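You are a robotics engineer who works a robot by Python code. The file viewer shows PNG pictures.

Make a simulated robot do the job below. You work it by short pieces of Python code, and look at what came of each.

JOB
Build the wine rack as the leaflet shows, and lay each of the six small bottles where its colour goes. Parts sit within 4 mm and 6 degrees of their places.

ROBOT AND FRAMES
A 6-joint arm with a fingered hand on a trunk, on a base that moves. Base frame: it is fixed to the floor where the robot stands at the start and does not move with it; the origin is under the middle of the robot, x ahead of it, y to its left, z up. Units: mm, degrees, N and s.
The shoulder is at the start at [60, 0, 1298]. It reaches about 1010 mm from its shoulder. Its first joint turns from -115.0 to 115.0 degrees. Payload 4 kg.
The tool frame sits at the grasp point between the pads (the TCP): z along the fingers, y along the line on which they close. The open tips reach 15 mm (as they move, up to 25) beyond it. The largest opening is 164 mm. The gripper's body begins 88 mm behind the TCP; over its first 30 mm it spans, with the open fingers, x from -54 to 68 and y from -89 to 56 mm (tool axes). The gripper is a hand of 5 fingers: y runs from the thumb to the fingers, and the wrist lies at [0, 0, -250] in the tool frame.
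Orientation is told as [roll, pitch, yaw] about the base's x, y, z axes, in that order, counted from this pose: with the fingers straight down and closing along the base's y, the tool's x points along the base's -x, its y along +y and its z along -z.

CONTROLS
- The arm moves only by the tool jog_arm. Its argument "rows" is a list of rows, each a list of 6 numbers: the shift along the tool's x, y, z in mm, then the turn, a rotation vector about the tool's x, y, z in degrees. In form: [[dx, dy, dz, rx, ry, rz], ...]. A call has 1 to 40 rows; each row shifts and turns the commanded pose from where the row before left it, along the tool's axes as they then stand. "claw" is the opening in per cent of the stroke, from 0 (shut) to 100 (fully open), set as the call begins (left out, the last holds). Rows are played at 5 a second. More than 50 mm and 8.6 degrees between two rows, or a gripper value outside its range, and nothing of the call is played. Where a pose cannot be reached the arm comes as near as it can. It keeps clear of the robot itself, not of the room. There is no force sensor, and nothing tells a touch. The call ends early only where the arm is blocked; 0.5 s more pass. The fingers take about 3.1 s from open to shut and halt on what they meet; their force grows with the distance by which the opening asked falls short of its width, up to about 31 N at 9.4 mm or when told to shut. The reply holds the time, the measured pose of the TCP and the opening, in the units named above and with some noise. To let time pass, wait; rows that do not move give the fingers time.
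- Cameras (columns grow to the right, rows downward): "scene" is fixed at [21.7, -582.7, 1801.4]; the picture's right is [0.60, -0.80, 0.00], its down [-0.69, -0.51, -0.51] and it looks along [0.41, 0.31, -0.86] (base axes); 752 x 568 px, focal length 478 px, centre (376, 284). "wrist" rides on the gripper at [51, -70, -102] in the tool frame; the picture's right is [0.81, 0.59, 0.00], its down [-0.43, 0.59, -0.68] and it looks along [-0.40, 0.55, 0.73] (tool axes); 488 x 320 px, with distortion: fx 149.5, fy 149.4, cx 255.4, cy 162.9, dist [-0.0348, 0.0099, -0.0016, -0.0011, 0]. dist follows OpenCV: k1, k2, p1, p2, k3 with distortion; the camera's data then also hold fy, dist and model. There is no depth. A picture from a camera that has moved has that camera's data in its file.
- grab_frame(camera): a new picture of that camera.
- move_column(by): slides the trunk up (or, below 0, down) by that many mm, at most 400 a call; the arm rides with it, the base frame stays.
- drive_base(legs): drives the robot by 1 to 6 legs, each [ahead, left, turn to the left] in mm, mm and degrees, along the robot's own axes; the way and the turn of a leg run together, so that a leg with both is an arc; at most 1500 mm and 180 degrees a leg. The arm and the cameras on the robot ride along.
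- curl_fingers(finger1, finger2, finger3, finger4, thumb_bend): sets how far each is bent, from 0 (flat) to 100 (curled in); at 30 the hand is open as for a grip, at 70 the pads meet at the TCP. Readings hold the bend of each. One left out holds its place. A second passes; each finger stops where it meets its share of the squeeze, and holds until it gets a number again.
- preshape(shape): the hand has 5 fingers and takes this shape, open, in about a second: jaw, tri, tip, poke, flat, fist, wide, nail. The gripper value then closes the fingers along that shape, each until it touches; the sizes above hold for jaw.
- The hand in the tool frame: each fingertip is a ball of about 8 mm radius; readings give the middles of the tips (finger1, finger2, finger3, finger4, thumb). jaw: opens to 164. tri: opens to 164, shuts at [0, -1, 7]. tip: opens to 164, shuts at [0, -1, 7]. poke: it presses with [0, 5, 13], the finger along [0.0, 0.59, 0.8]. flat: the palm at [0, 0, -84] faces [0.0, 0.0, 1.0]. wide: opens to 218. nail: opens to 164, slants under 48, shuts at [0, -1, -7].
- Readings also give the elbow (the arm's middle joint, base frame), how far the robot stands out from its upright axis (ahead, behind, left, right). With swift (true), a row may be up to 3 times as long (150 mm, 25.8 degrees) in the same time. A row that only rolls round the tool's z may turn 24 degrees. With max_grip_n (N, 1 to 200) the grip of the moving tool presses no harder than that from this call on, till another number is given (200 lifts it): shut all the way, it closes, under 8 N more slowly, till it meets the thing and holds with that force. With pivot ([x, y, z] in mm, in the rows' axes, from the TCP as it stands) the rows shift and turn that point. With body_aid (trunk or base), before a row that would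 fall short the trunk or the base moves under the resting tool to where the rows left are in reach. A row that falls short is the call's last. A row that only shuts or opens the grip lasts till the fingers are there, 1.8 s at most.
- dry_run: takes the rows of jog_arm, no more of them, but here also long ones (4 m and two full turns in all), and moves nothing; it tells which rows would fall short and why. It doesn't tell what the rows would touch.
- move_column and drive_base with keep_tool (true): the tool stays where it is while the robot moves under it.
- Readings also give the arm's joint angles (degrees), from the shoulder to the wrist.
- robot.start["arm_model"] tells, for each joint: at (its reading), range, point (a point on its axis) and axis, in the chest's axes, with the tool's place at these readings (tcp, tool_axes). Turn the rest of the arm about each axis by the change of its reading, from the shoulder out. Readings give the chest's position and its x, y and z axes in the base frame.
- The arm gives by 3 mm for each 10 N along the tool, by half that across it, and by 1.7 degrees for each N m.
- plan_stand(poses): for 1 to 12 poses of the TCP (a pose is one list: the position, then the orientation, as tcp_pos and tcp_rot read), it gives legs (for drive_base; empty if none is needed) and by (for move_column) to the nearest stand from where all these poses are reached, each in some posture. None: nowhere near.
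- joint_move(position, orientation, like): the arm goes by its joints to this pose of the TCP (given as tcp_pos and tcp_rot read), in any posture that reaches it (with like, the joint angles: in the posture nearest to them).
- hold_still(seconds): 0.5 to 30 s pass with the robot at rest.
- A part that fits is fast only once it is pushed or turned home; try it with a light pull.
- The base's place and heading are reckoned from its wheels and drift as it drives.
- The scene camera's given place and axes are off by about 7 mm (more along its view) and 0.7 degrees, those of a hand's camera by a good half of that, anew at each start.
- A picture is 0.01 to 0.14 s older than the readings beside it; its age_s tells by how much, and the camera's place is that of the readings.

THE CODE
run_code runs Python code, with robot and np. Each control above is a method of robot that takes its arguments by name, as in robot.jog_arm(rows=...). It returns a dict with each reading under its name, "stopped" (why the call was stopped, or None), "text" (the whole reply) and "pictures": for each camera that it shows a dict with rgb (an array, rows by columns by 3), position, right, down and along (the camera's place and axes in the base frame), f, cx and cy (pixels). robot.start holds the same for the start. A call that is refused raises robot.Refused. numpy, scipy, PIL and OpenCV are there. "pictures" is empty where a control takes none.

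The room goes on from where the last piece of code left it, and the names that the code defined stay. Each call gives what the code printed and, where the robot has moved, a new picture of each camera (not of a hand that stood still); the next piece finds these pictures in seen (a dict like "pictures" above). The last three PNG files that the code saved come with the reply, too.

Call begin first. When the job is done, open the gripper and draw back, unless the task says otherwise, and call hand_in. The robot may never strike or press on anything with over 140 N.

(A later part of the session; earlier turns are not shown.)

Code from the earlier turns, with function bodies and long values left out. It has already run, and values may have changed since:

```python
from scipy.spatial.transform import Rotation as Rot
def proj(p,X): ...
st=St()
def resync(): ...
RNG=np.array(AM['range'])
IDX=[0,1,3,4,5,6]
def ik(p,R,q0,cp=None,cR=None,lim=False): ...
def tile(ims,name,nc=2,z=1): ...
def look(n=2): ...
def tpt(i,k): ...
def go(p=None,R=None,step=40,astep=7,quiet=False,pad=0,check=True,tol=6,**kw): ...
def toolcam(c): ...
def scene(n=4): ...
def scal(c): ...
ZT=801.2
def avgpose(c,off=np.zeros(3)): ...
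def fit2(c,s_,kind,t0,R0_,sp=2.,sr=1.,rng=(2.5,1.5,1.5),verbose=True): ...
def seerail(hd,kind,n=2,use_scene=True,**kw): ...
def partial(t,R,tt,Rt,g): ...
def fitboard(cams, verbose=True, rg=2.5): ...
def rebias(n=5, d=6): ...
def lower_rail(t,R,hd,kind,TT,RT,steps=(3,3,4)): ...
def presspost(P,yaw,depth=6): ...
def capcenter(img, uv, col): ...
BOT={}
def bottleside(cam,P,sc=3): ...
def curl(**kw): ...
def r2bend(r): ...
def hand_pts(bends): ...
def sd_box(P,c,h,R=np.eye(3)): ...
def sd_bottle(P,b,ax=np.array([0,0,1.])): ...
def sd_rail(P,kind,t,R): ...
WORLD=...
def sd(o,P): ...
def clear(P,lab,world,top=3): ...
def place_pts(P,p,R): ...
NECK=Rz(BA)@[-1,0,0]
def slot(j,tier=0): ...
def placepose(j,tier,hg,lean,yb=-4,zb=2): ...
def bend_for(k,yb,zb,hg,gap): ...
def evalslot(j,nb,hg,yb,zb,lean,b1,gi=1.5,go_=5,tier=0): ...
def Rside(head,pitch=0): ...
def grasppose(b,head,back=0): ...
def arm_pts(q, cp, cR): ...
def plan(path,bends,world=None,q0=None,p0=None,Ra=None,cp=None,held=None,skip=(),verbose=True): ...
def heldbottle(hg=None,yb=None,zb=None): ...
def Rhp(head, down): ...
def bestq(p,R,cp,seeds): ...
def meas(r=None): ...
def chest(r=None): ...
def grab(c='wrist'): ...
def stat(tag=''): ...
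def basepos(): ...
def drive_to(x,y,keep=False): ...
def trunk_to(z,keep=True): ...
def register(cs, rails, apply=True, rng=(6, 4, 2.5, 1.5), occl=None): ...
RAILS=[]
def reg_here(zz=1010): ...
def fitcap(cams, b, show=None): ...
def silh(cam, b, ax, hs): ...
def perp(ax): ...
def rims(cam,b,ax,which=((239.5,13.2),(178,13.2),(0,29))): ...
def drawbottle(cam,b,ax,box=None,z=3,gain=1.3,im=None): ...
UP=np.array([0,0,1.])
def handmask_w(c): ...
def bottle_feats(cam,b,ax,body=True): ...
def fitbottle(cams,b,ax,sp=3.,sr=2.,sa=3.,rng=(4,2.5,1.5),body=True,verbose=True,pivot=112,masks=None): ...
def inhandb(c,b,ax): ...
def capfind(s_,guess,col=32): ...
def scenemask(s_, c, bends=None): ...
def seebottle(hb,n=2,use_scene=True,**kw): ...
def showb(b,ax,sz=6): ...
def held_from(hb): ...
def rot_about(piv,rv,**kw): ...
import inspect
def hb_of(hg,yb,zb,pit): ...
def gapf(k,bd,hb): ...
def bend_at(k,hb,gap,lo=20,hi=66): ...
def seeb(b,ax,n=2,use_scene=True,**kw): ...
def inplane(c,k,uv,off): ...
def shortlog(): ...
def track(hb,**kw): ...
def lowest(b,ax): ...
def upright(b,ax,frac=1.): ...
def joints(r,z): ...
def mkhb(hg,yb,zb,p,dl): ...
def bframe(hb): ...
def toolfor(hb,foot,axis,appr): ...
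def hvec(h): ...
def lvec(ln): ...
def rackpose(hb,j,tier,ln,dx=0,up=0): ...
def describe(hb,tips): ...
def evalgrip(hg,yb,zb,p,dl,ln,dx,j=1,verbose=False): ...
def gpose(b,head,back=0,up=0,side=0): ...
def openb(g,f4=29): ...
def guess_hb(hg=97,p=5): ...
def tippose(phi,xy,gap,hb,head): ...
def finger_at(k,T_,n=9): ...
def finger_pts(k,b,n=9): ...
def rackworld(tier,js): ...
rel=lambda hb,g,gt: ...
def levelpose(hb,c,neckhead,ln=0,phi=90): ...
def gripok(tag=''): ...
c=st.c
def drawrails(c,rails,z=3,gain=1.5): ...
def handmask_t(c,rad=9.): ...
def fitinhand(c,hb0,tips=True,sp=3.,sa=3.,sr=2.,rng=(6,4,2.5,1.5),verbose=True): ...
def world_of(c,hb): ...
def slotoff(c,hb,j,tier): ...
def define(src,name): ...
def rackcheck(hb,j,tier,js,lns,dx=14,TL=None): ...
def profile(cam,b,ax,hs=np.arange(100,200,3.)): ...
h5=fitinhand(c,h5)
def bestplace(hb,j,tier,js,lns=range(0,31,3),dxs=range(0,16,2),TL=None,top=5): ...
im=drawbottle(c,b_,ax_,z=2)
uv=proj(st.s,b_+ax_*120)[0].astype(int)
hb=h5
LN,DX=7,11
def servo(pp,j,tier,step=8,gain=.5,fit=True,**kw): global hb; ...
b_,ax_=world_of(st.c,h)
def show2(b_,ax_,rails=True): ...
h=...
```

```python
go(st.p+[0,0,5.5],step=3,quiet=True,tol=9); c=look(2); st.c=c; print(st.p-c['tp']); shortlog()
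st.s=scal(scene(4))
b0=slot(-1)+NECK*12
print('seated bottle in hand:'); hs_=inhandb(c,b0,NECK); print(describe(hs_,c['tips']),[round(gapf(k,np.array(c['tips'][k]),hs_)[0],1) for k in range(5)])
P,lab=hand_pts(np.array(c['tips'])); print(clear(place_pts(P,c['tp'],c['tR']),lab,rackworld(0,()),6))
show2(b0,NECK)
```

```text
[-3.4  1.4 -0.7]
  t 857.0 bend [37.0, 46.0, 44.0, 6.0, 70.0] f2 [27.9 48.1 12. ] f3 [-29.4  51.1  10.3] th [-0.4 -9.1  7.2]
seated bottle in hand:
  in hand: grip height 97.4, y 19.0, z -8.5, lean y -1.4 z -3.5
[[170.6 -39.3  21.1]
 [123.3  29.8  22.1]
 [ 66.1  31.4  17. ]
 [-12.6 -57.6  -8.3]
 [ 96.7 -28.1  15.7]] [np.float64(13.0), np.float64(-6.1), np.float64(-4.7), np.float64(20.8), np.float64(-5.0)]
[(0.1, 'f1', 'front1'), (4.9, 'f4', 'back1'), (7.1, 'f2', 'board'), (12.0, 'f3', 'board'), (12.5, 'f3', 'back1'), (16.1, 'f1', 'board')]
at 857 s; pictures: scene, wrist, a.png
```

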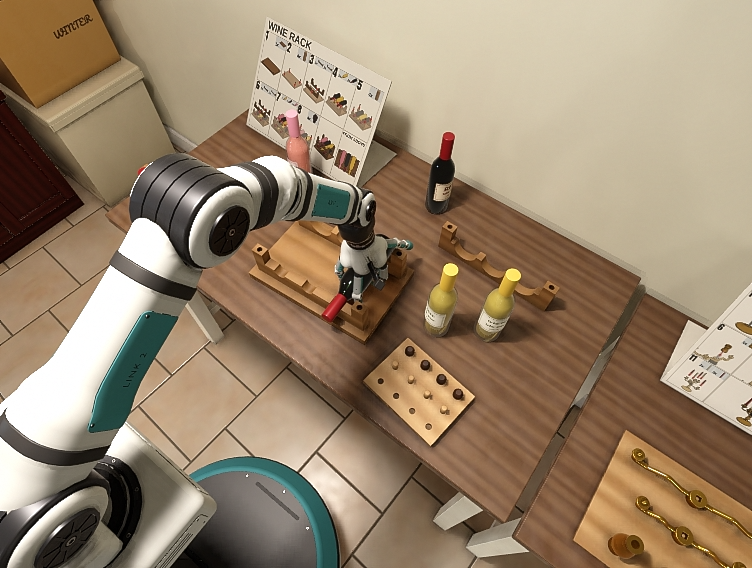

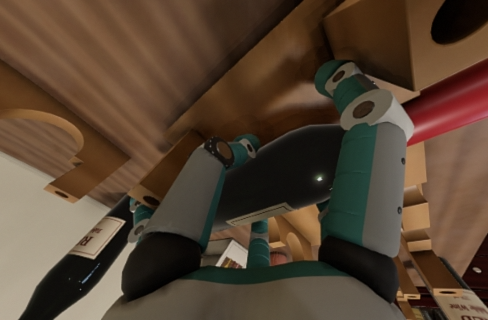

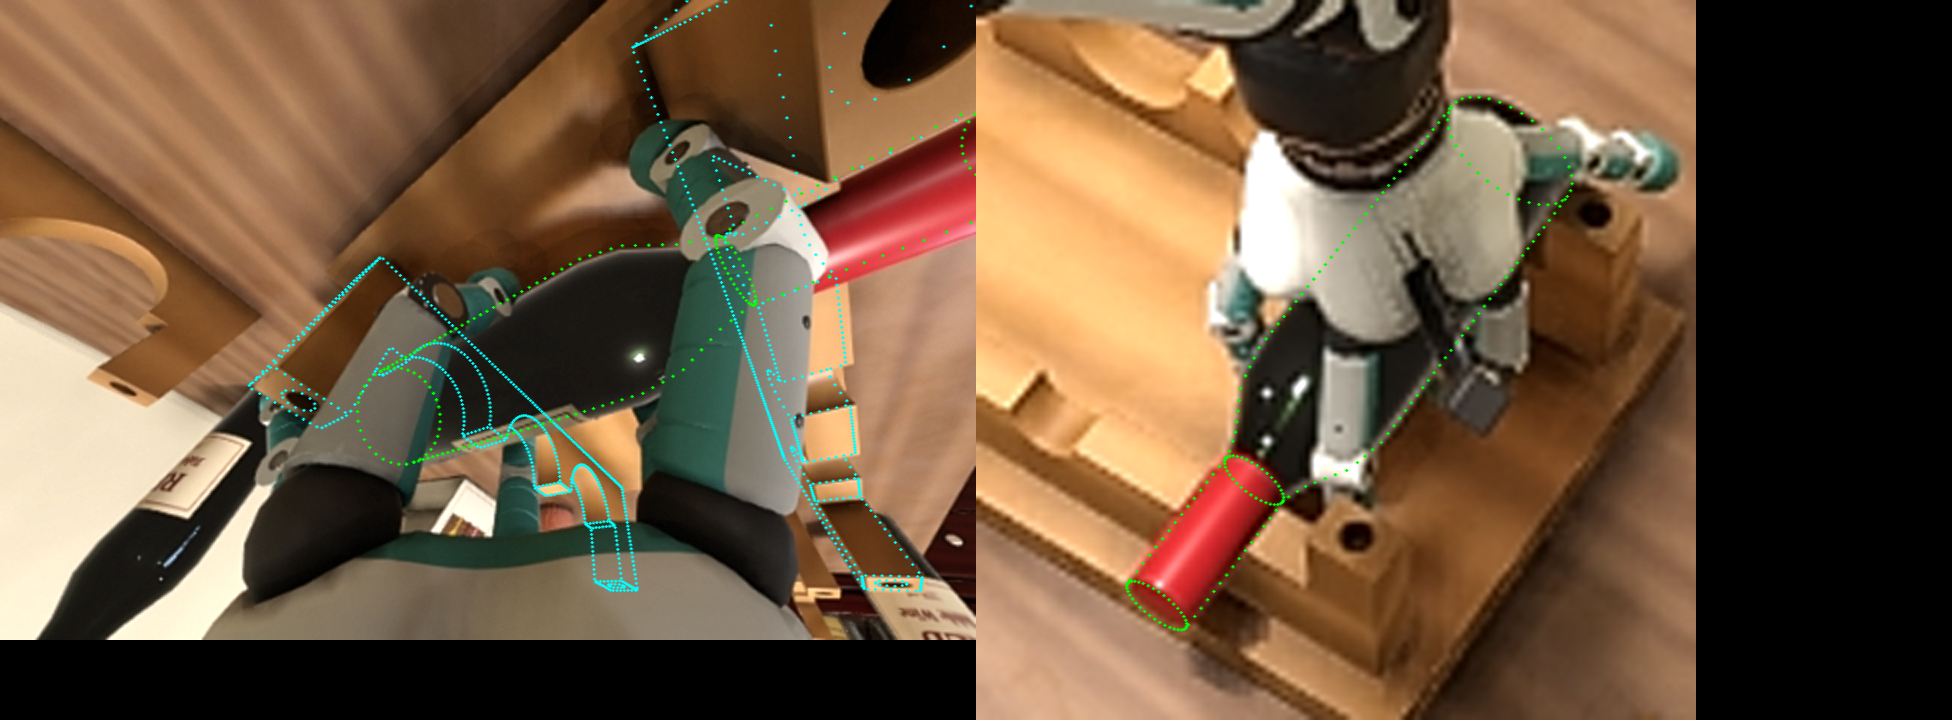

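```python
hs2=mkhb(97.5,19,-11.5,3.5,1.4); print(np.round(rel(hs2,0,0),1),np.round(rel(hs2,2,3),1))
for f2,f3,t in ((44,42,67),(41,39.5,63)):
    curl(finger2=f2,finger3=f3,thumb_bend=t); shortlog(); print(np.round(st.p-meas()[0],1))
c=look(2); st.c=c; st.s=scal(scene(4))
WORLD['L-1']=('bottle',b0,NECK.copy())
TL=np.array(c['tips']); P,lab=hand_pts(TL); Wd={**rackworld(0,()),'b':WORLD['L-1']}; z=c['tR'][:,2]
for d in (0,5,10,15,20,30,40,60): print(d,clear(place_pts(P,c['tp']-[0,0,3]-z*d,c['tR']),lab,Wd,5))
show2(b0,NECK)
```

```text
[41.7 39.6 67.4] [40.1 38.1 65.8]
  t 858.2 bend [38.0, 44.0, 42.0, 4.0, 66.0] f2 [29.7 52.2 11.8] f3 [-34.4  55.1   9.8] th [ -0.8 -14.8   6.2]
[-1.9  0.8  0.9]
  t 859.5 bend [38.0, 41.0, 39.0, 8.0, 63.0] f2 [39.  53.9  5.4] f3 [-42.2  57.3   5.9] th [ -0.4 -22.1   5.4]
[-2.5  0.3  1.5]
0 [(0.7, 'f1', 'front1'), (1.3, 'f4', 'back1'), (2.3, 'f3', 'back1'), (2.7, 'f3', 'b'), (3.1, 'f2', 'b')]
5 [(1.0, 'f1', 'front1'), (2.5, 'f3', 'b'), (2.6, 'f2', 'b'), (2.6, 'f3', 'back1'), (3.5, 'f4', 'back1')]
10 [(1.8, 'f1', 'front1'), (2.1, 'f2', 'b'), (2.3, 'f3', 'b'), (2.8, 'th', 'b'), (2.9, 'f3', 'back1')]
15 [(1.6, 'f2', 'b'), (2.0, 'th', 'b'), (2.1, 'f3', 'b'), (2.9, 'f1', 'front1'), (3.2, 'f3', 'back1')]
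20 [(1.1, 'f2', 'b'), (1.7, 'th', 'b'), (2.2, 'f3', 'b'), (2.7, 'f1', 'front1'), (3.5, 'f3', 'back1')]
30 [(2.1, 'f2', 'b'), (3.2, 'th', 'b'), (3.3, 'f1', 'front1'), (4.1, 'f3', 'b'), (5.4, 'f3', 'back1')]
40 [(3.4, 'f1', 'front1'), (5.5, 'f2', 'b'), (6.9, 'th', 'b'), (8.2, 'f3', 'b'), (12.1, 'f3', 'back1')]
60 [(4.0, 'f1', 'front1'), (17.4, 'f2', 'b'), (19.1, 'th', 'b'), (20.8, 'f3', 'b'), (24.7, 'f1', 'b')]
at 860 s; pictures: scene, wrist, a.png
```

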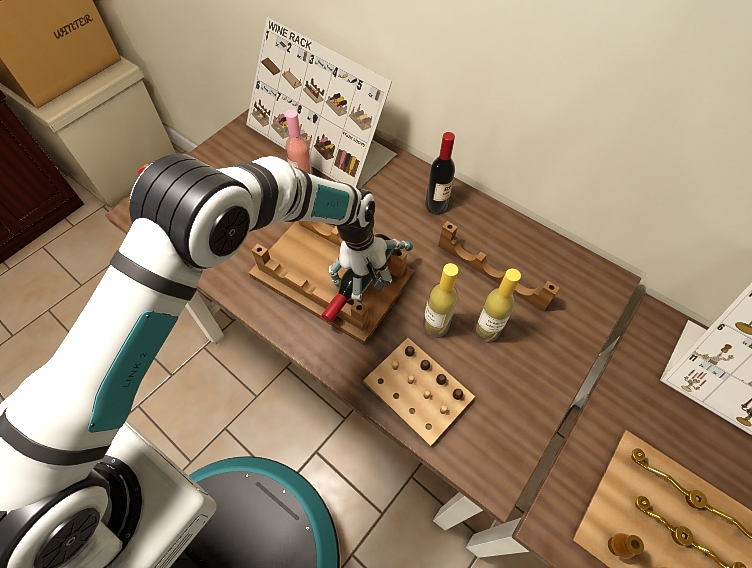

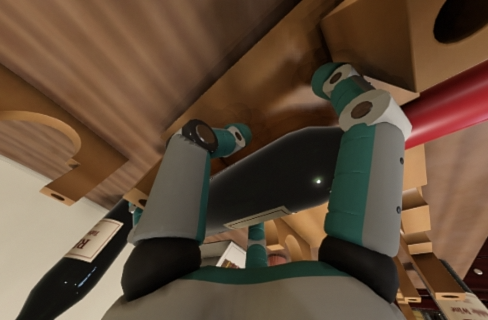

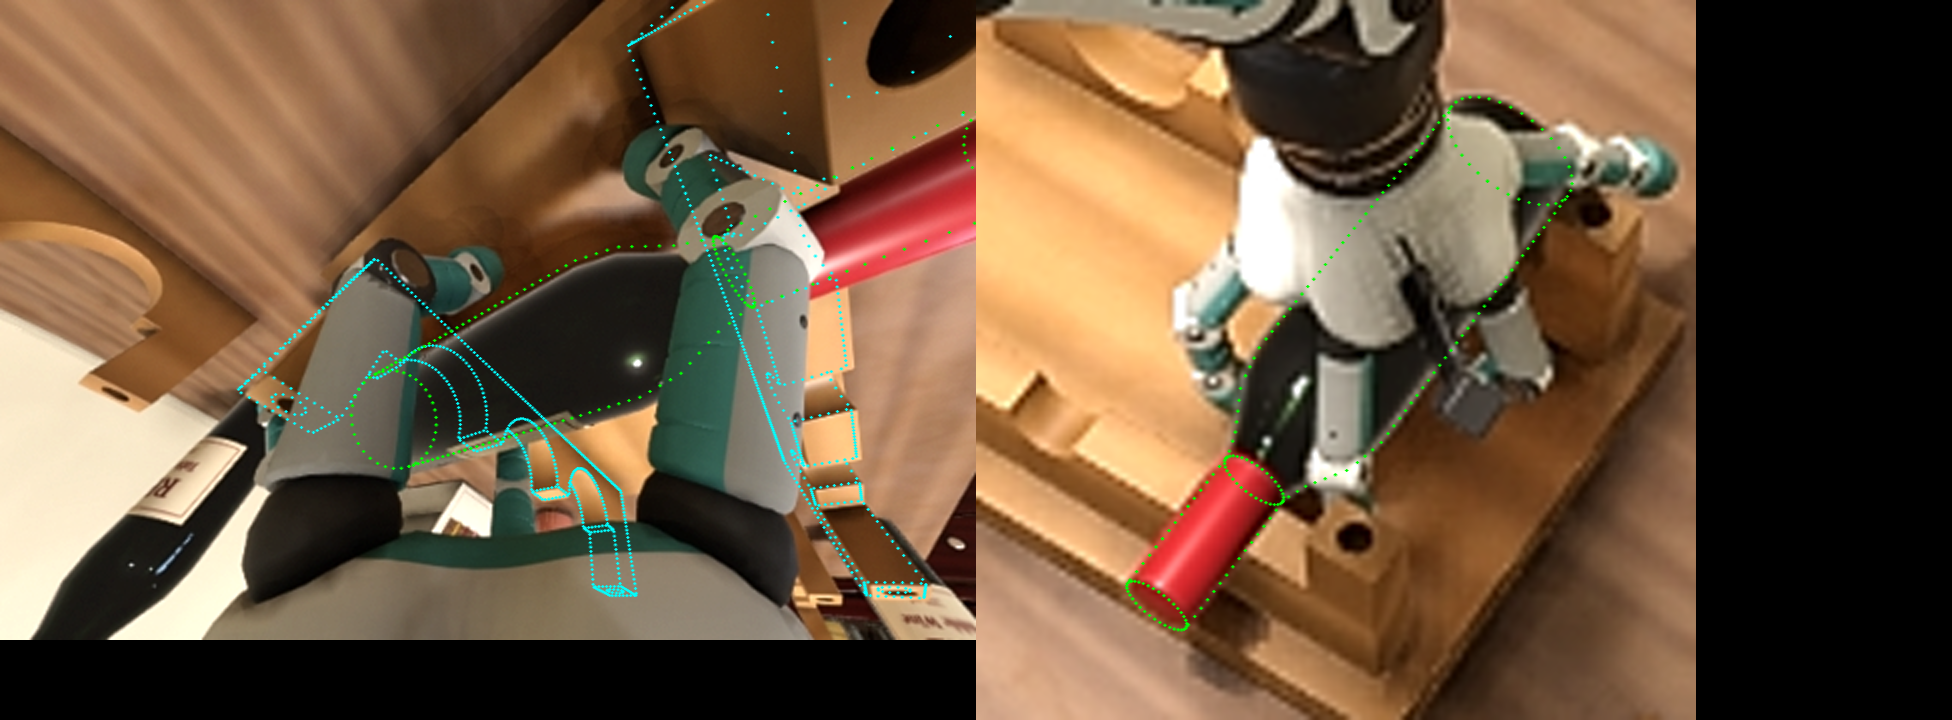

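```python
curl(finger2=39,finger3=38.5,thumb_bend=59); shortlog(); T0=np.array(st.r['fingertips'])
z=st.R[:,2].copy()
for d in (10,15,15,30):
    go(st.p-z*d,step=5,quiet=True); print(d,np.abs(np.array(st.r['fingertips'])-T0).max(1),st.p-meas()[0])
go(st.p+[0,0,60],step=15); c1=look(2); st.c=c1; st.s=scal(scene(4)); show2(b0,NECK)
```

```text
t 860.9 bend [38.0, 39.0, 37.0, 10.0, 59.0] f2 [42.1 56.7  5.5] f3 [-42.7  61.1   7. ] th [  0.  -31.2   6.3]
10 [0.  0.  3.4 3.9 0. ] [-1.9  0.4  1.6]
15 [1.7 0.  2.4 3.9 0.9] [-1.1  2.1  1.6]
15 [1.1 0.  2.4 3.9 0.9] [-2.6  1.6  2.8]
30 [1.1 0.  2.4 3.9 0.9] [-3.3  1.   3. ]
 t 866.8 pos [ 482.6 -217.7  983.4] rot [-6.7 -3.5  2.5] err [ 3.1 -1.5 -2.4] [-0.2 -0.1 -0.4] grip 58.5 q [-5.3, 43.4, 0.0, 86.4, -9.4, 47.2, -80.9]
at 867 s; pictures: scene, wrist, a.png
```

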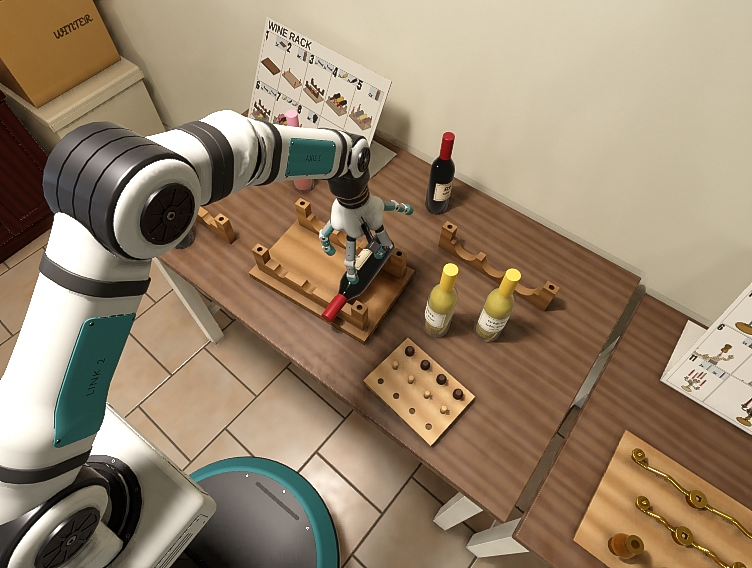

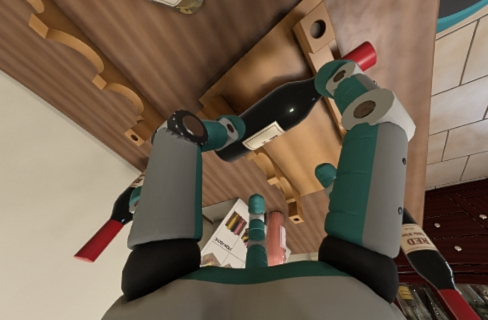

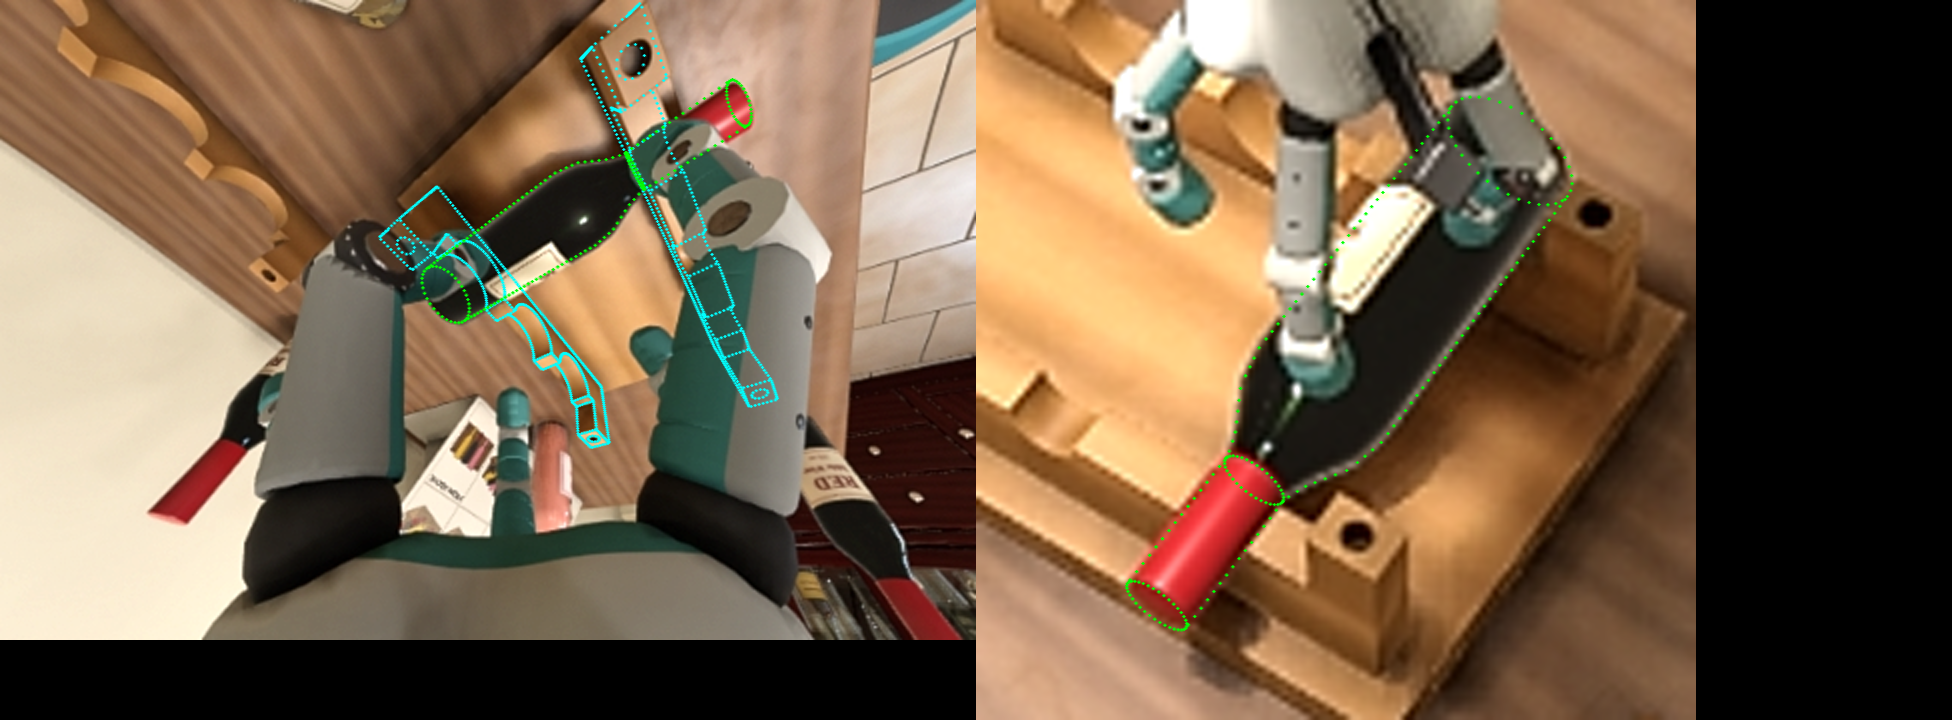

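```python
tb=WORLD['tray']; WORLD['tray']=('box',[350.6,-455.3,809],[70,95,7.8],tb[3])
for i in (1,2):
    P_=np.array([tpt(i,k) for k in range(4)]); WORLD['pegs%d'%i]=('box',[*P_[:,:2].mean(0),828],[7 if i==1 else 11,np.linalg.norm(P_[0,:2]-P_[3,:2])/2+11,12],tb[3]); print(P_[:,:2].ravel())
HB=mkhb(97.5,9,-7.5,3.5,3); OB=openb(12,31); OB[0]=12; print(np.round(OB,1),np.round(openb(0),1),gapf(3,31,HB)[0],((finger_pts(3,31)[:,:3]-HB[0])@HB[1]-finger_pts(3,31)[:,3]).min())
def headings(name,skip=(),heads=range(-90,100,10),back=70):
    P,lab=hand_pts(OB); Wd={k:v for k,v in WORLD.items() if k not in (name,'table')+tuple(skip)}; out={}
    for h in heads:
        out[h]=min(clear(place_pts(P,*gpose(BOT[name],h,bk,up,4)),lab,Wd,1)[0] for bk,up in ((0,0),(back/2,5),(back,25)))
    return out
for n,sk in (('y1',()),('y2',()),('red1',()),('red2',()),('pink',())):
    print(n,{h:v for h,v in headings(n,sk).items() if v[0]>-3})
```

```text
[ 360.6 -388.5  353.9 -433.   347.3 -477.6  340.6 -522.1]
[ 405.1 -395.2  398.4 -439.7  391.8 -484.2  385.1 -528.7]
[12.  40.7 37.  31.  55.4] [ 0.  48.8 46.  29.  61.6] 1.9331537947731867 6.410363833142606
y1 {-20: (3.3, 'palm', 'front1'), -10: (7.7, 'palm', 'pegs2'), 0: (7.4, 'palm', 'pegs2'), 50: (-2.8, 'f4', 'pegs2'), 60: (6.5, 'f4', 'pegs2'), 70: (0.6, 'f2', 'y2')}
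y2 {20: (-1.4, 'th', 'y1'), 30: (10.6, 'th', 'y1'), 40: (21.6, 'th', 'y1'), 50: (24.9, 'th', 'y1'), 60: (27.4, 'th', 'y1'), 70: (32.5, 'th', 'y1'), 80: (39.5, 'th', 'y1'), 90: (47.7, 'th', 'y1')}
red1 {-90: (7.6, 'palm', 'c'), -80: (8.9, 'f4', 'c'), -70: (9.4, 'f4', 'c'), -60: (11.3, 'f4', 'c'), -50: (14.5, 'f4', 'c'), -40: (18.9, 'f4', 'c'), -30: (24.4, 'f4', 'c'), -20: (30.9, 'f4', 'c'), -10: (38.0, 'f4', 'c'), 0: (42.9, 'f3', 'c'), 10: (35.2, 'f3', 'c'), 20: (28.2, 'f3', 'c'), 30: (22.0, 'f3', 'c'), 40: (16.8, 'f3', 'c'), 50: (12.8, 'f3', 'c'), 60: (10.2, 'f3', 'c'), 70: (8.8, 'f3', 'c'), 80: (8.8, 'f3', 'c'), 90: (-1.4, 'wrist', 'front1')}
red2 {-50: (5.6, 'wrist', 'pink'), -30: (-2.3, 'wrist', 'back1'), 80: (2.1, 'palm', 'd'), 90: (19.0, 'palm', 'd')}
pink {-90: (-0.7, 'f4', 'leaflet'), -80: (-1.3, 'f4', 'leaflet'), -70: (-0.6, 'f4', 'leaflet'), -60: (1.1, 'f4', 'leaflet'), -50: (4.1, 'f4', 'leaflet'), -40: (8.1, 'f4', 'leaflet'), 10: (-1.9, 'wrist', 'c'), 90: (7.0, 'wrist', 'L-1')}
at 867 s; pictures: none, as the robot has not moved
```

```python
def margin(q): mg=np.minimum(q-RNG[:,0],RNG[:,1]-q); mg[2]=999; return mg.min(),int(mg.argmin())+1
def stances(name,heads,xs,ys,zs,back=55,top=8):
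    L=[]
    for h in heads:
        ps=[gpose(BOT[name],h),gpose(BOT[name],h,back,20),gpose(BOT[name],h,0,40)]
        for x in xs:
          for y in ys:
            for z in zs:
                cp=np.array([x,y,z],float); w=ps[0][0]-ps[0][1][:,2]*250; j1=-np.degrees(np.arctan2(w[1]-y,w[0]-x-60)); best=(-999,)
                for q0 in ([j1,50,0,110,140,65,-75],[j1,50,0,110,-140,65,-110],[j1,50,0,110,0,-65,90]):
                    q=np.array(q0,float); m=(999,0); q1=None
                    for p,R in ps:
                        q,e=ik(p,R,q,cp,np.eye(3)); m=min(m,margin(q) if e<1 else (-99,0)); q1=q if q1 is None else q1
                    if m[0]>best[0]: best=(round(m[0],1),m[1],h,x,y,z,np.round(q1[IDX]).tolist())
                L.append(best)
    L.sort(key=lambda t:-t[0])
    for l in L[:top]: print(l)
    return L
L=stances('y1',(-15,-10,0),(-200,),(-243,),(960,1000,1040,1080))
L=stances('y1',(-10,),(-260,-330),(-243,-100),(1000,1080,1160))
```

```text
(np.float64(14.1), 4, 0, -200, -243, 960, [21.0, 28.0, 123.0, -24.0, -60.0, 104.0])
(np.float64(13.6), 6, 0, -200, -243, 1000, [21.0, 34.0, 122.0, -23.0, -65.0, 102.0])
(np.float64(12.9), 4, -15, -200, -243, 1000, [12.0, 34.0, 124.0, 3.0, -64.0, 92.0])
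(np.float64(12.9), 4, -10, -200, -243, 1000, [15.0, 34.0, 124.0, -6.0, -64.0, 95.0])
(np.float64(12.1), 4, -15, -200, -243, 960, [12.0, 28.0, 125.0, 3.0, -59.0, 92.0])
(np.float64(12.1), 4, -10, -200, -243, 960, [15.0, 28.0, 125.0, -6.0, -59.0, 96.0])
(np.float64(9.1), 6, -15, -200, -243, 1040, [12.0, 40.0, 122.0, 3.0, -68.0, 92.0])
(np.float64(9.0), 6, -10, -200, -243, 1040, [15.0, 40.0, 122.0, -6.0, -68.0, 95.0])
(np.float64(29.2), 6, -10, -330, -100, 1000, [25.0, 51.0, 89.0, -21.0, -47.0, 107.0])
(np.float64(26.2), 6, -10, -330, -243, 1000, [12.0, 45.0, 99.0, -2.0, -51.0, 94.0])
(np.float64(22.9), 6, -10, -330, -100, 1080, [25.0, 60.0, 84.0, -19.0, -53.0, 104.0])
(np.float64(22.7), 6, -10, -260, -100, 1000, [29.0, 44.0, 103.0, -23.0, -55.0, 106.0])
(np.float64(19.7), 6, -10, -260, -243, 1000, [13.0, 39.0, 113.0, -4.0, -58.0, 95.0])
(np.float64(18.7), 6, -10, -330, -243, 1080, [12.0, 56.0, 95.0, -2.0, -57.0, 94.0])
(np.float64(18.2), 6, -10, -330, -100, 1160, [25.0, 71.0, 77.0, -19.0, -56.0, 103.0])
(np.float64(15.6), 6, -10, -260, -100, 1080, [29.0, 54.0, 99.0, -21.0, -61.0, 103.0])
at 867 s; pictures: none, as the robot has not moved
```

```python
HB=mkhb(98,9,-6,3,3); OB=openb(11,31); OB[0]=12; print(np.round(OB,1),np.round(openb(0),1),gapf(3,31,HB)[0])
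resync()
name='y1'; b=BOT[name]
for head in (0,3):
  for cz in (1010,1040):
    print(head,cz)
    pA=gpose(b,head,60,22,4); pB=gpose(b,head,22,4,4); pC=gpose(b,head,0,2,4); pD=gpose(b,head)
    way1=[([420,-260,1080],[0,0,0]),([400,-300,1080],[0,0,-90]),([390,-340,1080],[0,10,-179]),(pA[0]+[-25,0,130],Rhp(head,45))]
    ok,q=plan(way1,OB,verbose=(head==0 and cz==1010))
    cp=chest()[0].copy(); cp[2]=cz; q,e=ik(*way1[-1],q,cp,np.eye(3))
    ok2,q=plan([(pA[0]+[0,0,50],pA[1]),pA,pB,pC,pD,gpose(b,head,0,30)],OB,q0=q,p0=way1[-1][0],Ra=way1[-1][1],cp=cp); print(ok,ok2)
```

```text
[12.  41.3 37.9 31.  55.7] [ 0.  48.6 45.9 29.  61.2] 2.0168225015399184
0 1010
[ 420. -260. 1080.] q [  2.  28.  96.   0.  56. -92.] margin 25 (j6) err 0.0 dq 3 (91.6, 'f4', 'back1')
[ 400. -300. 1080.] q [  6.  26. 100.   0.  54.  -6.] margin 25 (j6) err 0.0 dq 6 (54.7, 'f4', 'y1')
[ 390. -340. 1080.] q [ 11.  20. 109.   3.  41.  75.] margin 27 (j6) err 0.0 dq 6 (55.7, 'f2', 'y1')
[ 422.5 -390.7 1051.4] q [ 21.  21. 127. 125.  18. -52.] margin 20 (j4) err 0.0 dq 45 (49.2, 'f2', 'y1')
[ 447.5 -390.7  971.4] q [ 24.  19. 135. 153.  63. -75.] margin 11 (j5) err 0.0 dq 27 (29.2, 'f3', 'y1')
[ 447.5 -390.7  921.4] q [ 24.  28. 133. 155.  70. -79.] margin 9 (j5) err 0.0 dq 3 (13.1, 'f4', 'pegs2')
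[ 485.5 -390.7  903.4] q [ 22.  33. 127. 157.  69. -79.] margin 7 (j5) err 0.0 dq 3 (6.9, 'f2', 'y1')
[ 507.5 -390.7  901.4] q [ 21.  35. 123. 158.  67. -79.] margin 6 (j5) err 0.0 dq 2 (6.1, 'f4', 'y1')
[ 507.5 -394.7  899.4] q [ 21.  36. 122. 157.  67. -79.] margin 7 (j5) err 0.0 dq 0 (2.0, 'f4', 'y1')
[ 507.5 -394.7  929.4] q [ 21.  31. 124. 156.  64. -77.] margin 7 (j5) err 0.0 dq 2 (2.0, 'f4', 'y1')
True True
0 1040
[ 447.5 -390.7  971.4] q [ 24.  24. 134. 154.  67. -78.] margin 10 (j5) err 0.0 dq 30 (29.2, 'f3', 'y1')
[ 447.5 -390.7  921.4] q [ 24.  33. 132. 155.  73. -81.] margin 8 (j6) err 0.0 dq 3 (13.1, 'f4', 'pegs2')
[ 485.5 -390.7  903.4] q [ 22.  38. 125. 157.  72. -81.] margin 7 (j5) err 0.0 dq 4 (6.9, 'f2', 'y1')
[ 507.5 -390.7  901.4] q [ 21.  40. 121. 158.  70. -80.] margin 6 (j5) err 0.0 dq 2 (6.1, 'f4', 'y1')
[ 507.5 -394.7  899.4] q [ 21.  40. 121. 158.  70. -80.] margin 6 (j5) err 0.0 dq 0 (2.0, 'f4', 'y1')
[ 507.5 -394.7  929.4] q [ 21.  36. 122. 157.  67. -79.] margin 7 (j5) err 0.0 dq 2 (2.0, 'f4', 'y1')
True True
3 1010
[ 446.9 -393.6  971.4] q [ 26.  20. 133. 147.  64. -73.] margin 13 (j4) err 0.0 dq 23 (29.2, 'f3', 'y1')
[ 446.9 -393.6  921.4] q [ 26.  28. 132. 149.  70. -77.] margin 11 (j6) err 0.0 dq 3 (8.7, 'f4', 'pegs2')
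[ 484.9 -391.6  903.4] q [ 23.  34. 126. 152.  69. -77.] margin 11 (j6) err 0.0 dq 3 (4.9, 'f4', 'pegs2')
[ 506.8 -390.4  901.4] q [ 22.  36. 122. 153.  67. -77.] margin 11 (j5) err 0.0 dq 2 (6.1, 'f4', 'y1')
[ 507.  -394.4  899.4] q [ 23.  36. 122. 152.  67. -77.] margin 12 (j5) err 0.0 dq 0 (2.0, 'f4', 'y1')
[ 507.  -394.4  929.4] q [ 23.  32. 123. 151.  64. -75.] margin 12 (j5) err 0.0 dq 2 (2.0, 'f4', 'y1')
True True
3 1040
[ 446.9 -393.6  971.4] q [ 26.  25. 133. 148.  68. -75.] margin 13 (j6) err 0.0 dq 24 (29.2, 'f3', 'y1')
[ 446.9 -393.6  921.4] q [ 26.  33. 131. 150.  73. -79.] margin 8 (j6) err 0.0 dq 3 (8.7, 'f4', 'pegs2')
[ 484.9 -391.6  903.4] q [ 23.  39. 124. 152.  72. -79.] margin 8 (j6) err 0.0 dq 3 (4.9, 'f4', 'pegs2')
[ 506.8 -390.4  901.4] q [ 22.  40. 121. 153.  70. -78.] margin 10 (j6) err 0.0 dq 2 (6.1, 'f4', 'y1')
[ 507.  -394.4  899.4] q [ 23.  41. 120. 153.  70. -78.] margin 11 (j6) err 0.0 dq 0 (2.0, 'f4', 'y1')
[ 507.  -394.4  929.4] q [ 23.  36. 122. 152.  67. -77.] margin 12 (j5) err 0.0 dq 2 (2.0, 'f4', 'y1')
True True
at 867 s; pictures: none, as the robot has not moved
```

```python
head=.5; pA=gpose(b,head,60,22,4)
way1=[([420,-260,1080],[0,0,0]),([400,-300,1080],[0,0,-90]),([390,-340,1080],[0,10,-165]),(pA[0]+[-30,0,130],Rhp(22,45)),(pA[0]+[-10,0,90],Rhp(8,20))]
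ok,q=plan(way1,OB); assert ok
go(*way1[0],quiet=True); curl(finger1=OB[0],finger2=OB[1],finger3=OB[2],finger4=OB[3],thumb_bend=OB[4])
for w_ in way1[1:4]: go(*w_,astep=6,step=25,quiet=True)
trunk_to(1020); ok,q=plan([way1[4],(pA[0]+[0,0,50],pA[1]),pA],OB); assert ok
go(*way1[4],astep=4,step=20,quiet=True); go(pA[0]+[0,0,50],pA[1],astep=4,step=20); ca=look(2)
go(*pA,step=12); print(st.r['bend'],st.r['fingertips'])
b_,ax_,hb=seeb(b,UP.copy(),sp=4,sr=.5,sa=1.5,rng=(6,4,2.5,1.5)); cb=st.c; print(b_,ax_*100)
b3,ax3=fitbottle([ca,cb],b,UP.copy(),sp=4,sr=.5,sa=2,rng=(6,4,2.5,1.5)); print(b3,ax3*100)
showb(b3,ax3)
```

```text
[ 420. -260. 1080.] q [  2.  28.  96.   0.  56. -92.] margin 25 (j6) err 0.0 dq 3 (91.6, 'f4', 'back1')
[ 400. -300. 1080.] q [  6.  26. 100.   0.  54.  -6.] margin 25 (j6) err 0.0 dq 6 (54.7, 'f4', 'y1')
[ 390. -340. 1080.] q [ 12.  20. 109.   7.  42.  58.] margin 27 (j6) err 0.0 dq 5 (54.4, 'f2', 'y1')
[ 417.4 -391.2 1051.4] q [ 29.  25. 120.  86.  33. -36.] margin 27 (j4) err 0.0 dq 20 (35.8, 'f2', 'y1')
[ 437.4 -391.2 1011.4] q [ 28.  39. 127. 140.  59. -81.] margin 20 (j4) err 0.0 dq 15 (30.9, 'f2', 'y1')
chest [-200.3 -243.6 1021.5] tool moved [-1.1  0.2  0.9]
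[ 437.4 -391.2 1011.4] q [ 28.   8. 129. 121.  40. -51.] margin 18 (j4) err 0.0 dq 16 (31.1, 'f2', 'y1')
[ 447.4 -391.2  971.4] q [ 24.  21. 134. 153.  65. -76.] margin 11 (j5) err 0.0 dq 11 (29.2, 'f3', 'y1')
[ 447.4 -391.2  921.4] q [ 24.  30. 132. 154.  71. -79.] margin 10 (j6) err 0.0 dq 3 (12.3, 'f4', 'pegs2')
 t 885.7 pos [ 447.1 -389.7  970.4] rot [-43.   85.6 137.5] err [-0.3  1.5 -1. ] [0.  0.2 0.1] grip 92.5 q [23.8, 21.3, 0.0, 133.9, 152.6, 64.5, -75.9] 
 t 887.6 pos [ 447.1 -391.7  920.3] rot [-44.1  85.7 136.5] err [-0.3 -0.5 -1.1] [-0.   0.1  0.2] grip 92.5 q [24.0, 29.9, 0.0, 132.4, 153.7, 71.0, -79.3] 
[12.0, 41.0, 37.0, 31.0, 55.0] [[106.2, -35.1, -7.1], [39.7, 54.9, 5.9], [-44.1, 61.3, 6.3], [-83.7, -26.7, 7.1], [-0.1, -38.9, 7.6]]
n [62, 95] moved [-1.4  0.1  0.4] tilt [ 0.1 -0.  -0. ] sd [0.42, 0.19, 0.66, 0.23, 0.12]
  in hand: grip height 115.5, y 12.0, z 53.1, lean y -3.0 z -3.0
[ 499.9 -403.6  801.6] [  0.2  -0.  100. ]
n [93, 74] moved [-3.7  2.1 -1.4] tilt [ 0.  -0.2 -0. ] sd [0.95, 0.16, 0.13, 0.42, 0.1]
[ 497.8 -401.3  799.8] [  0.   -0.3 100. ]
at 888 s; pictures: scene, wrist, a.png
```

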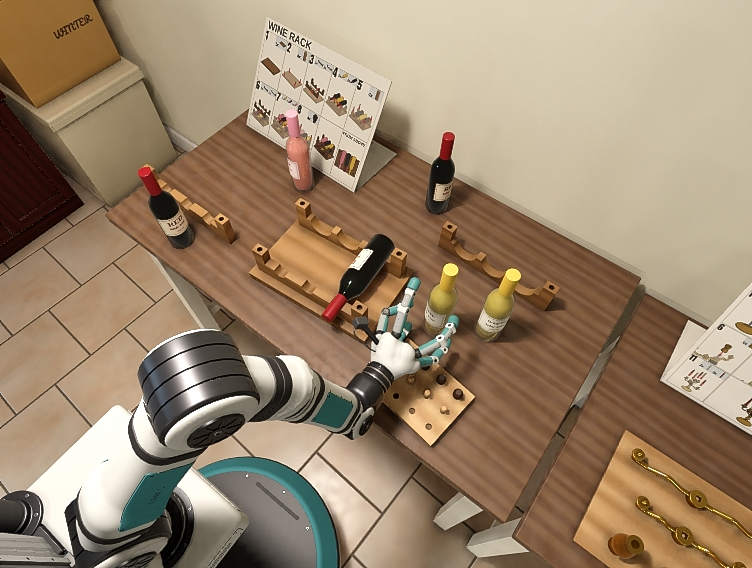

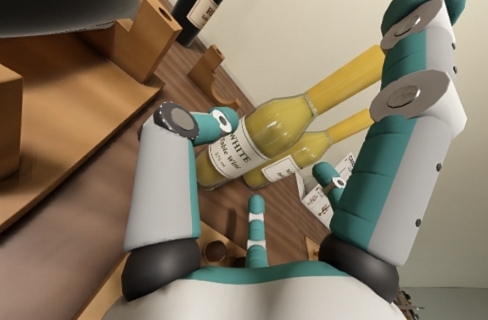

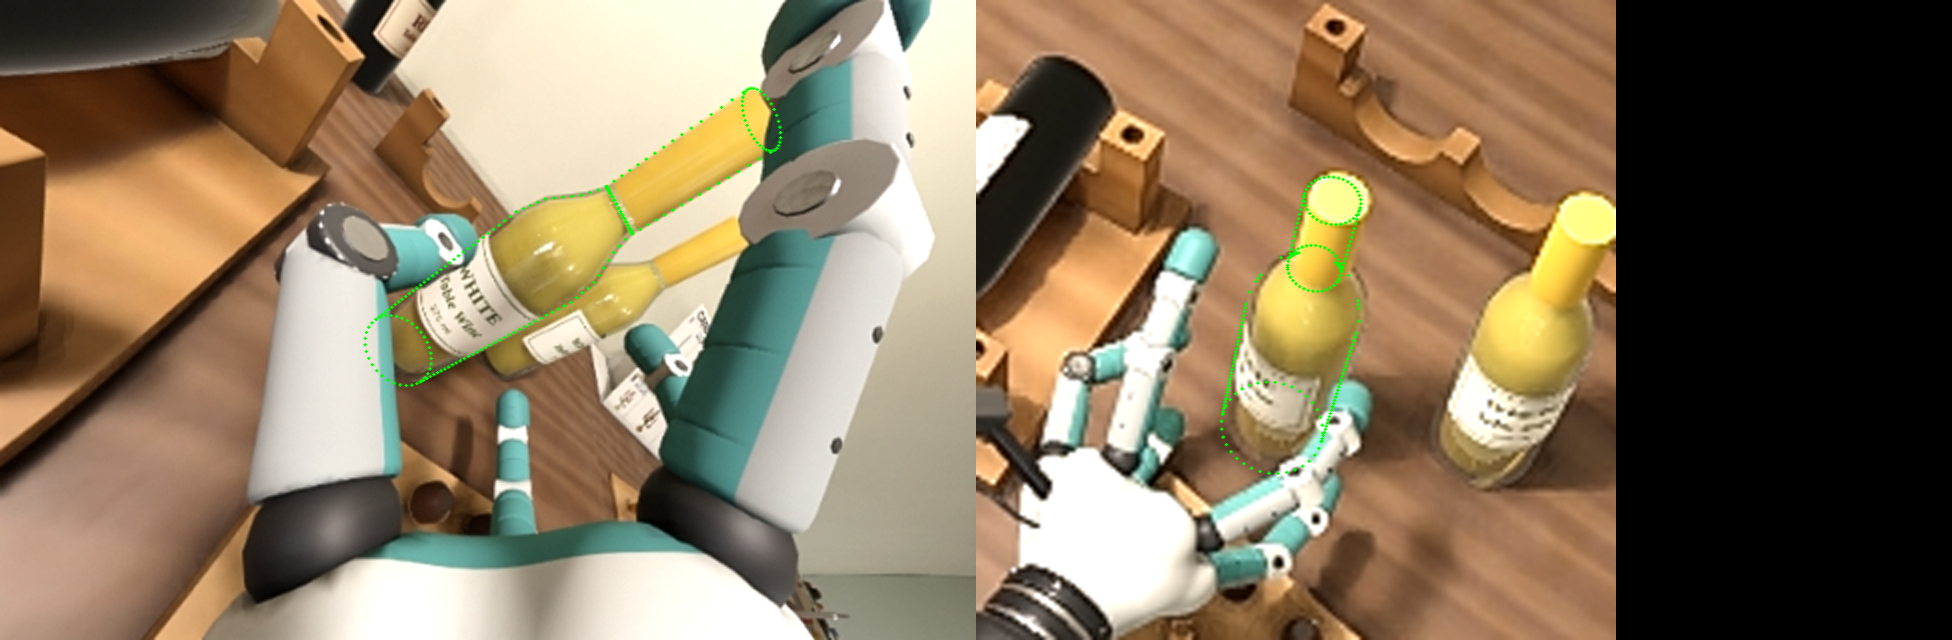

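```python
src=inspect.getsource(silh).replace("r=np.interp(hs,PH,PR);","r=np.interp(hs,PH,PR)*(1.025 if cam['rgb'].shape[1]==488 else 1);"); define(src,'silh')
print('rgb' in toolcam(cb))
b3,ax3=fitbottle([ca,cb],b,UP.copy(),sp=4,sr=.5,sa=2,rng=(6,4,2.5,1.5)); print(b3,ax3*100)
b=np.array([500.2,-403.3,ZT]); BOT[name]=b; WORLD[name]=('bottle',b,UP.copy())
def approach(b,head):
    go(*gpose(b,head,22,4,4),step=10,quiet=True); c=look(2); st.c=c
    b1,a1=fitbottle([c],b,UP.copy(),sp=2,sr=.5,sa=1.5); d=(b1-b); print('seen',d,'cmd-meas',st.p-c['tp'])
    e=st.p-c['tp']; d[2]=0; d=np.clip(d,-3,3)*.7
    for bk,up,sd_ in ((0,2,4),(0,0,0)):
        p,R=gpose(b+d,head,bk,up,sd_); go(p+e*.7,R,step=6,quiet=True)
    o=openb(2); curl(finger2=o[1],finger3=o[2],thumb_bend=o[4]); print(st.r['bend'])
    b_,ax_,hb=seeb(b+d,UP.copy(),sp=3,sr=.7,sa=1.5); print(b_,ax_*100); print(describe(hb,st.r['fingertips'])); showb(b_,ax_); return b_,ax_,hb
b_,ax_,hb=approach(b,head)
```

```text
True
n [93, 76] moved [-0.4  0.4 -1.1] tilt [-0.  -0.2 -0. ] sd [0.99, 0.16, 0.14, 0.42, 0.1]
[ 501.1 -403.   800.1] [ -0.   -0.3 100. ]
n [73] moved [0.7 0.2 0.1] tilt [ 0.4 -0.5 -0. ] sd [0.64, 0.15, 0.42, 0.32, 0.1]
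seen [-0.1  1.2  0.1] cmd-meas [0.8 0.4 0.5]
[12.0, 47.0, 44.0, 31.0, 60.0]
n [46, 74] moved [ 0.6 -0.5  0.7] tilt [ 0.1 -0.3 -0. ] sd [0.43, 0.17, 0.32, 0.24, 0.11]
  in hand: grip height 97.9, y 10.9, z -5.5, lean y -2.7 z -3.0
[ 500.5 -402.4  801.9] [  0.2  -0.5 100. ]
[[206.1 -40.8   4.2]
 [129.2  35.3  14.6]
 [ 59.7  37.7  10. ]
 [ 15.6 -41.5   8.3]
 [ 99.3 -40.1  11.5]]
at 893 s; pictures: scene, wrist, a.png
```

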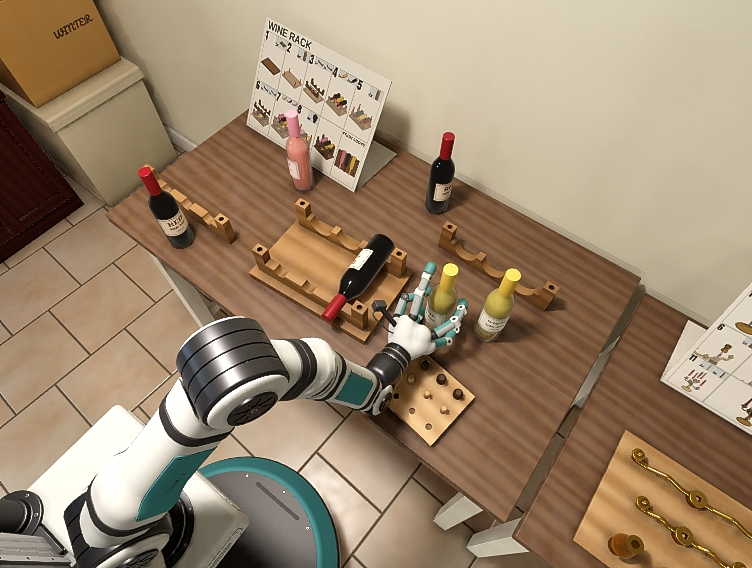

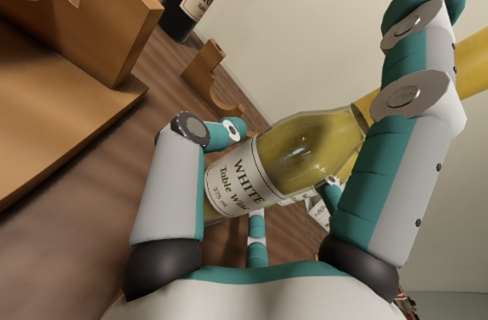

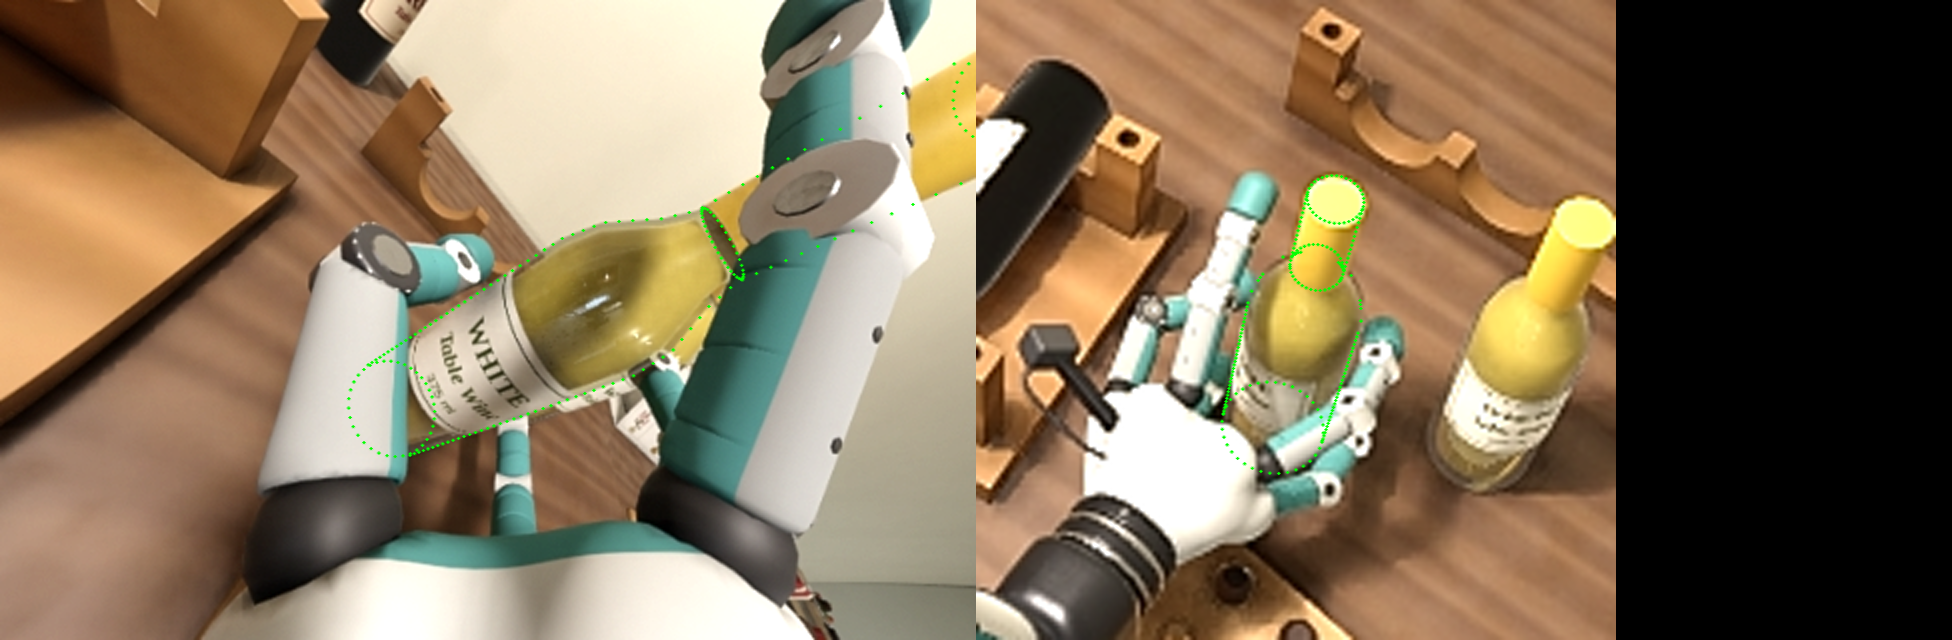

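```python
go(st.p+st.R@[0,1.3,1.2],quiet=True)
def squeeze():
    curl(finger2=64,finger3=62,thumb_bend=72); shortlog(); go(st.p+[0,0,10],step=3,quiet=True); shortlog()
    c=look(2); st.c=c; h=fitinhand(c,guess_hb(98,3)); h=fitinhand(c,h); return h
hb=squeeze(); print(guess_hb(98,3))
b_,ax_,hbs=seebottle(hb,sp=2,sr=2,sa=2); showb(*world_of(st.c,hb))
```

```text
t 895.2 bend [12.0, 46.0, 44.0, 31.0, 70.0] f2 [28.3 48.1 12.3] f3 [-32.5  50.1  10.3] th [  0.6 -13.3   9.4]
  t 896.3 bend [12.0, 45.0, 43.0, 31.0, 68.0] f2 [26.9 50.9 12.2] f3 [-33.2  52.8  10.5] th [ -0.8 -11.    6.1]
n 60 hg 100.1 y 18.7 z -8.7 lean y -0.2 z -2.8 sd [0.5 0.6 0.5 0.8 0.8] tip h [125.8  65.9  98.7] past [22.2 17.6 14.7] gaps [-4.4 -2.6 -4. ]
n 59 hg 100.2 y 18.5 z -8.8 lean y -0.1 z -2.6 sd [0.5 0.6 0.5 0.8 0.8] tip h [126.1  66.1  98.8] past [22.2 17.8 14.9] gaps [-4.2 -2.3 -4.1]
(array([-97.9,  21.8,  -2.5]), array([ 1. , -0. , -0.1]))
n [24, 74] moved [ 1.1 -1.5  1.2] tilt [ 0.6 -0.2 -0. ] sd [0.49, 0.29, 0.41, 0.29, 0.17]
  in hand: grip height 98.9, y 19.9, z -7.8, lean y 0.2 z -2.1
at 898 s; pictures: scene, wrist, a.png
```

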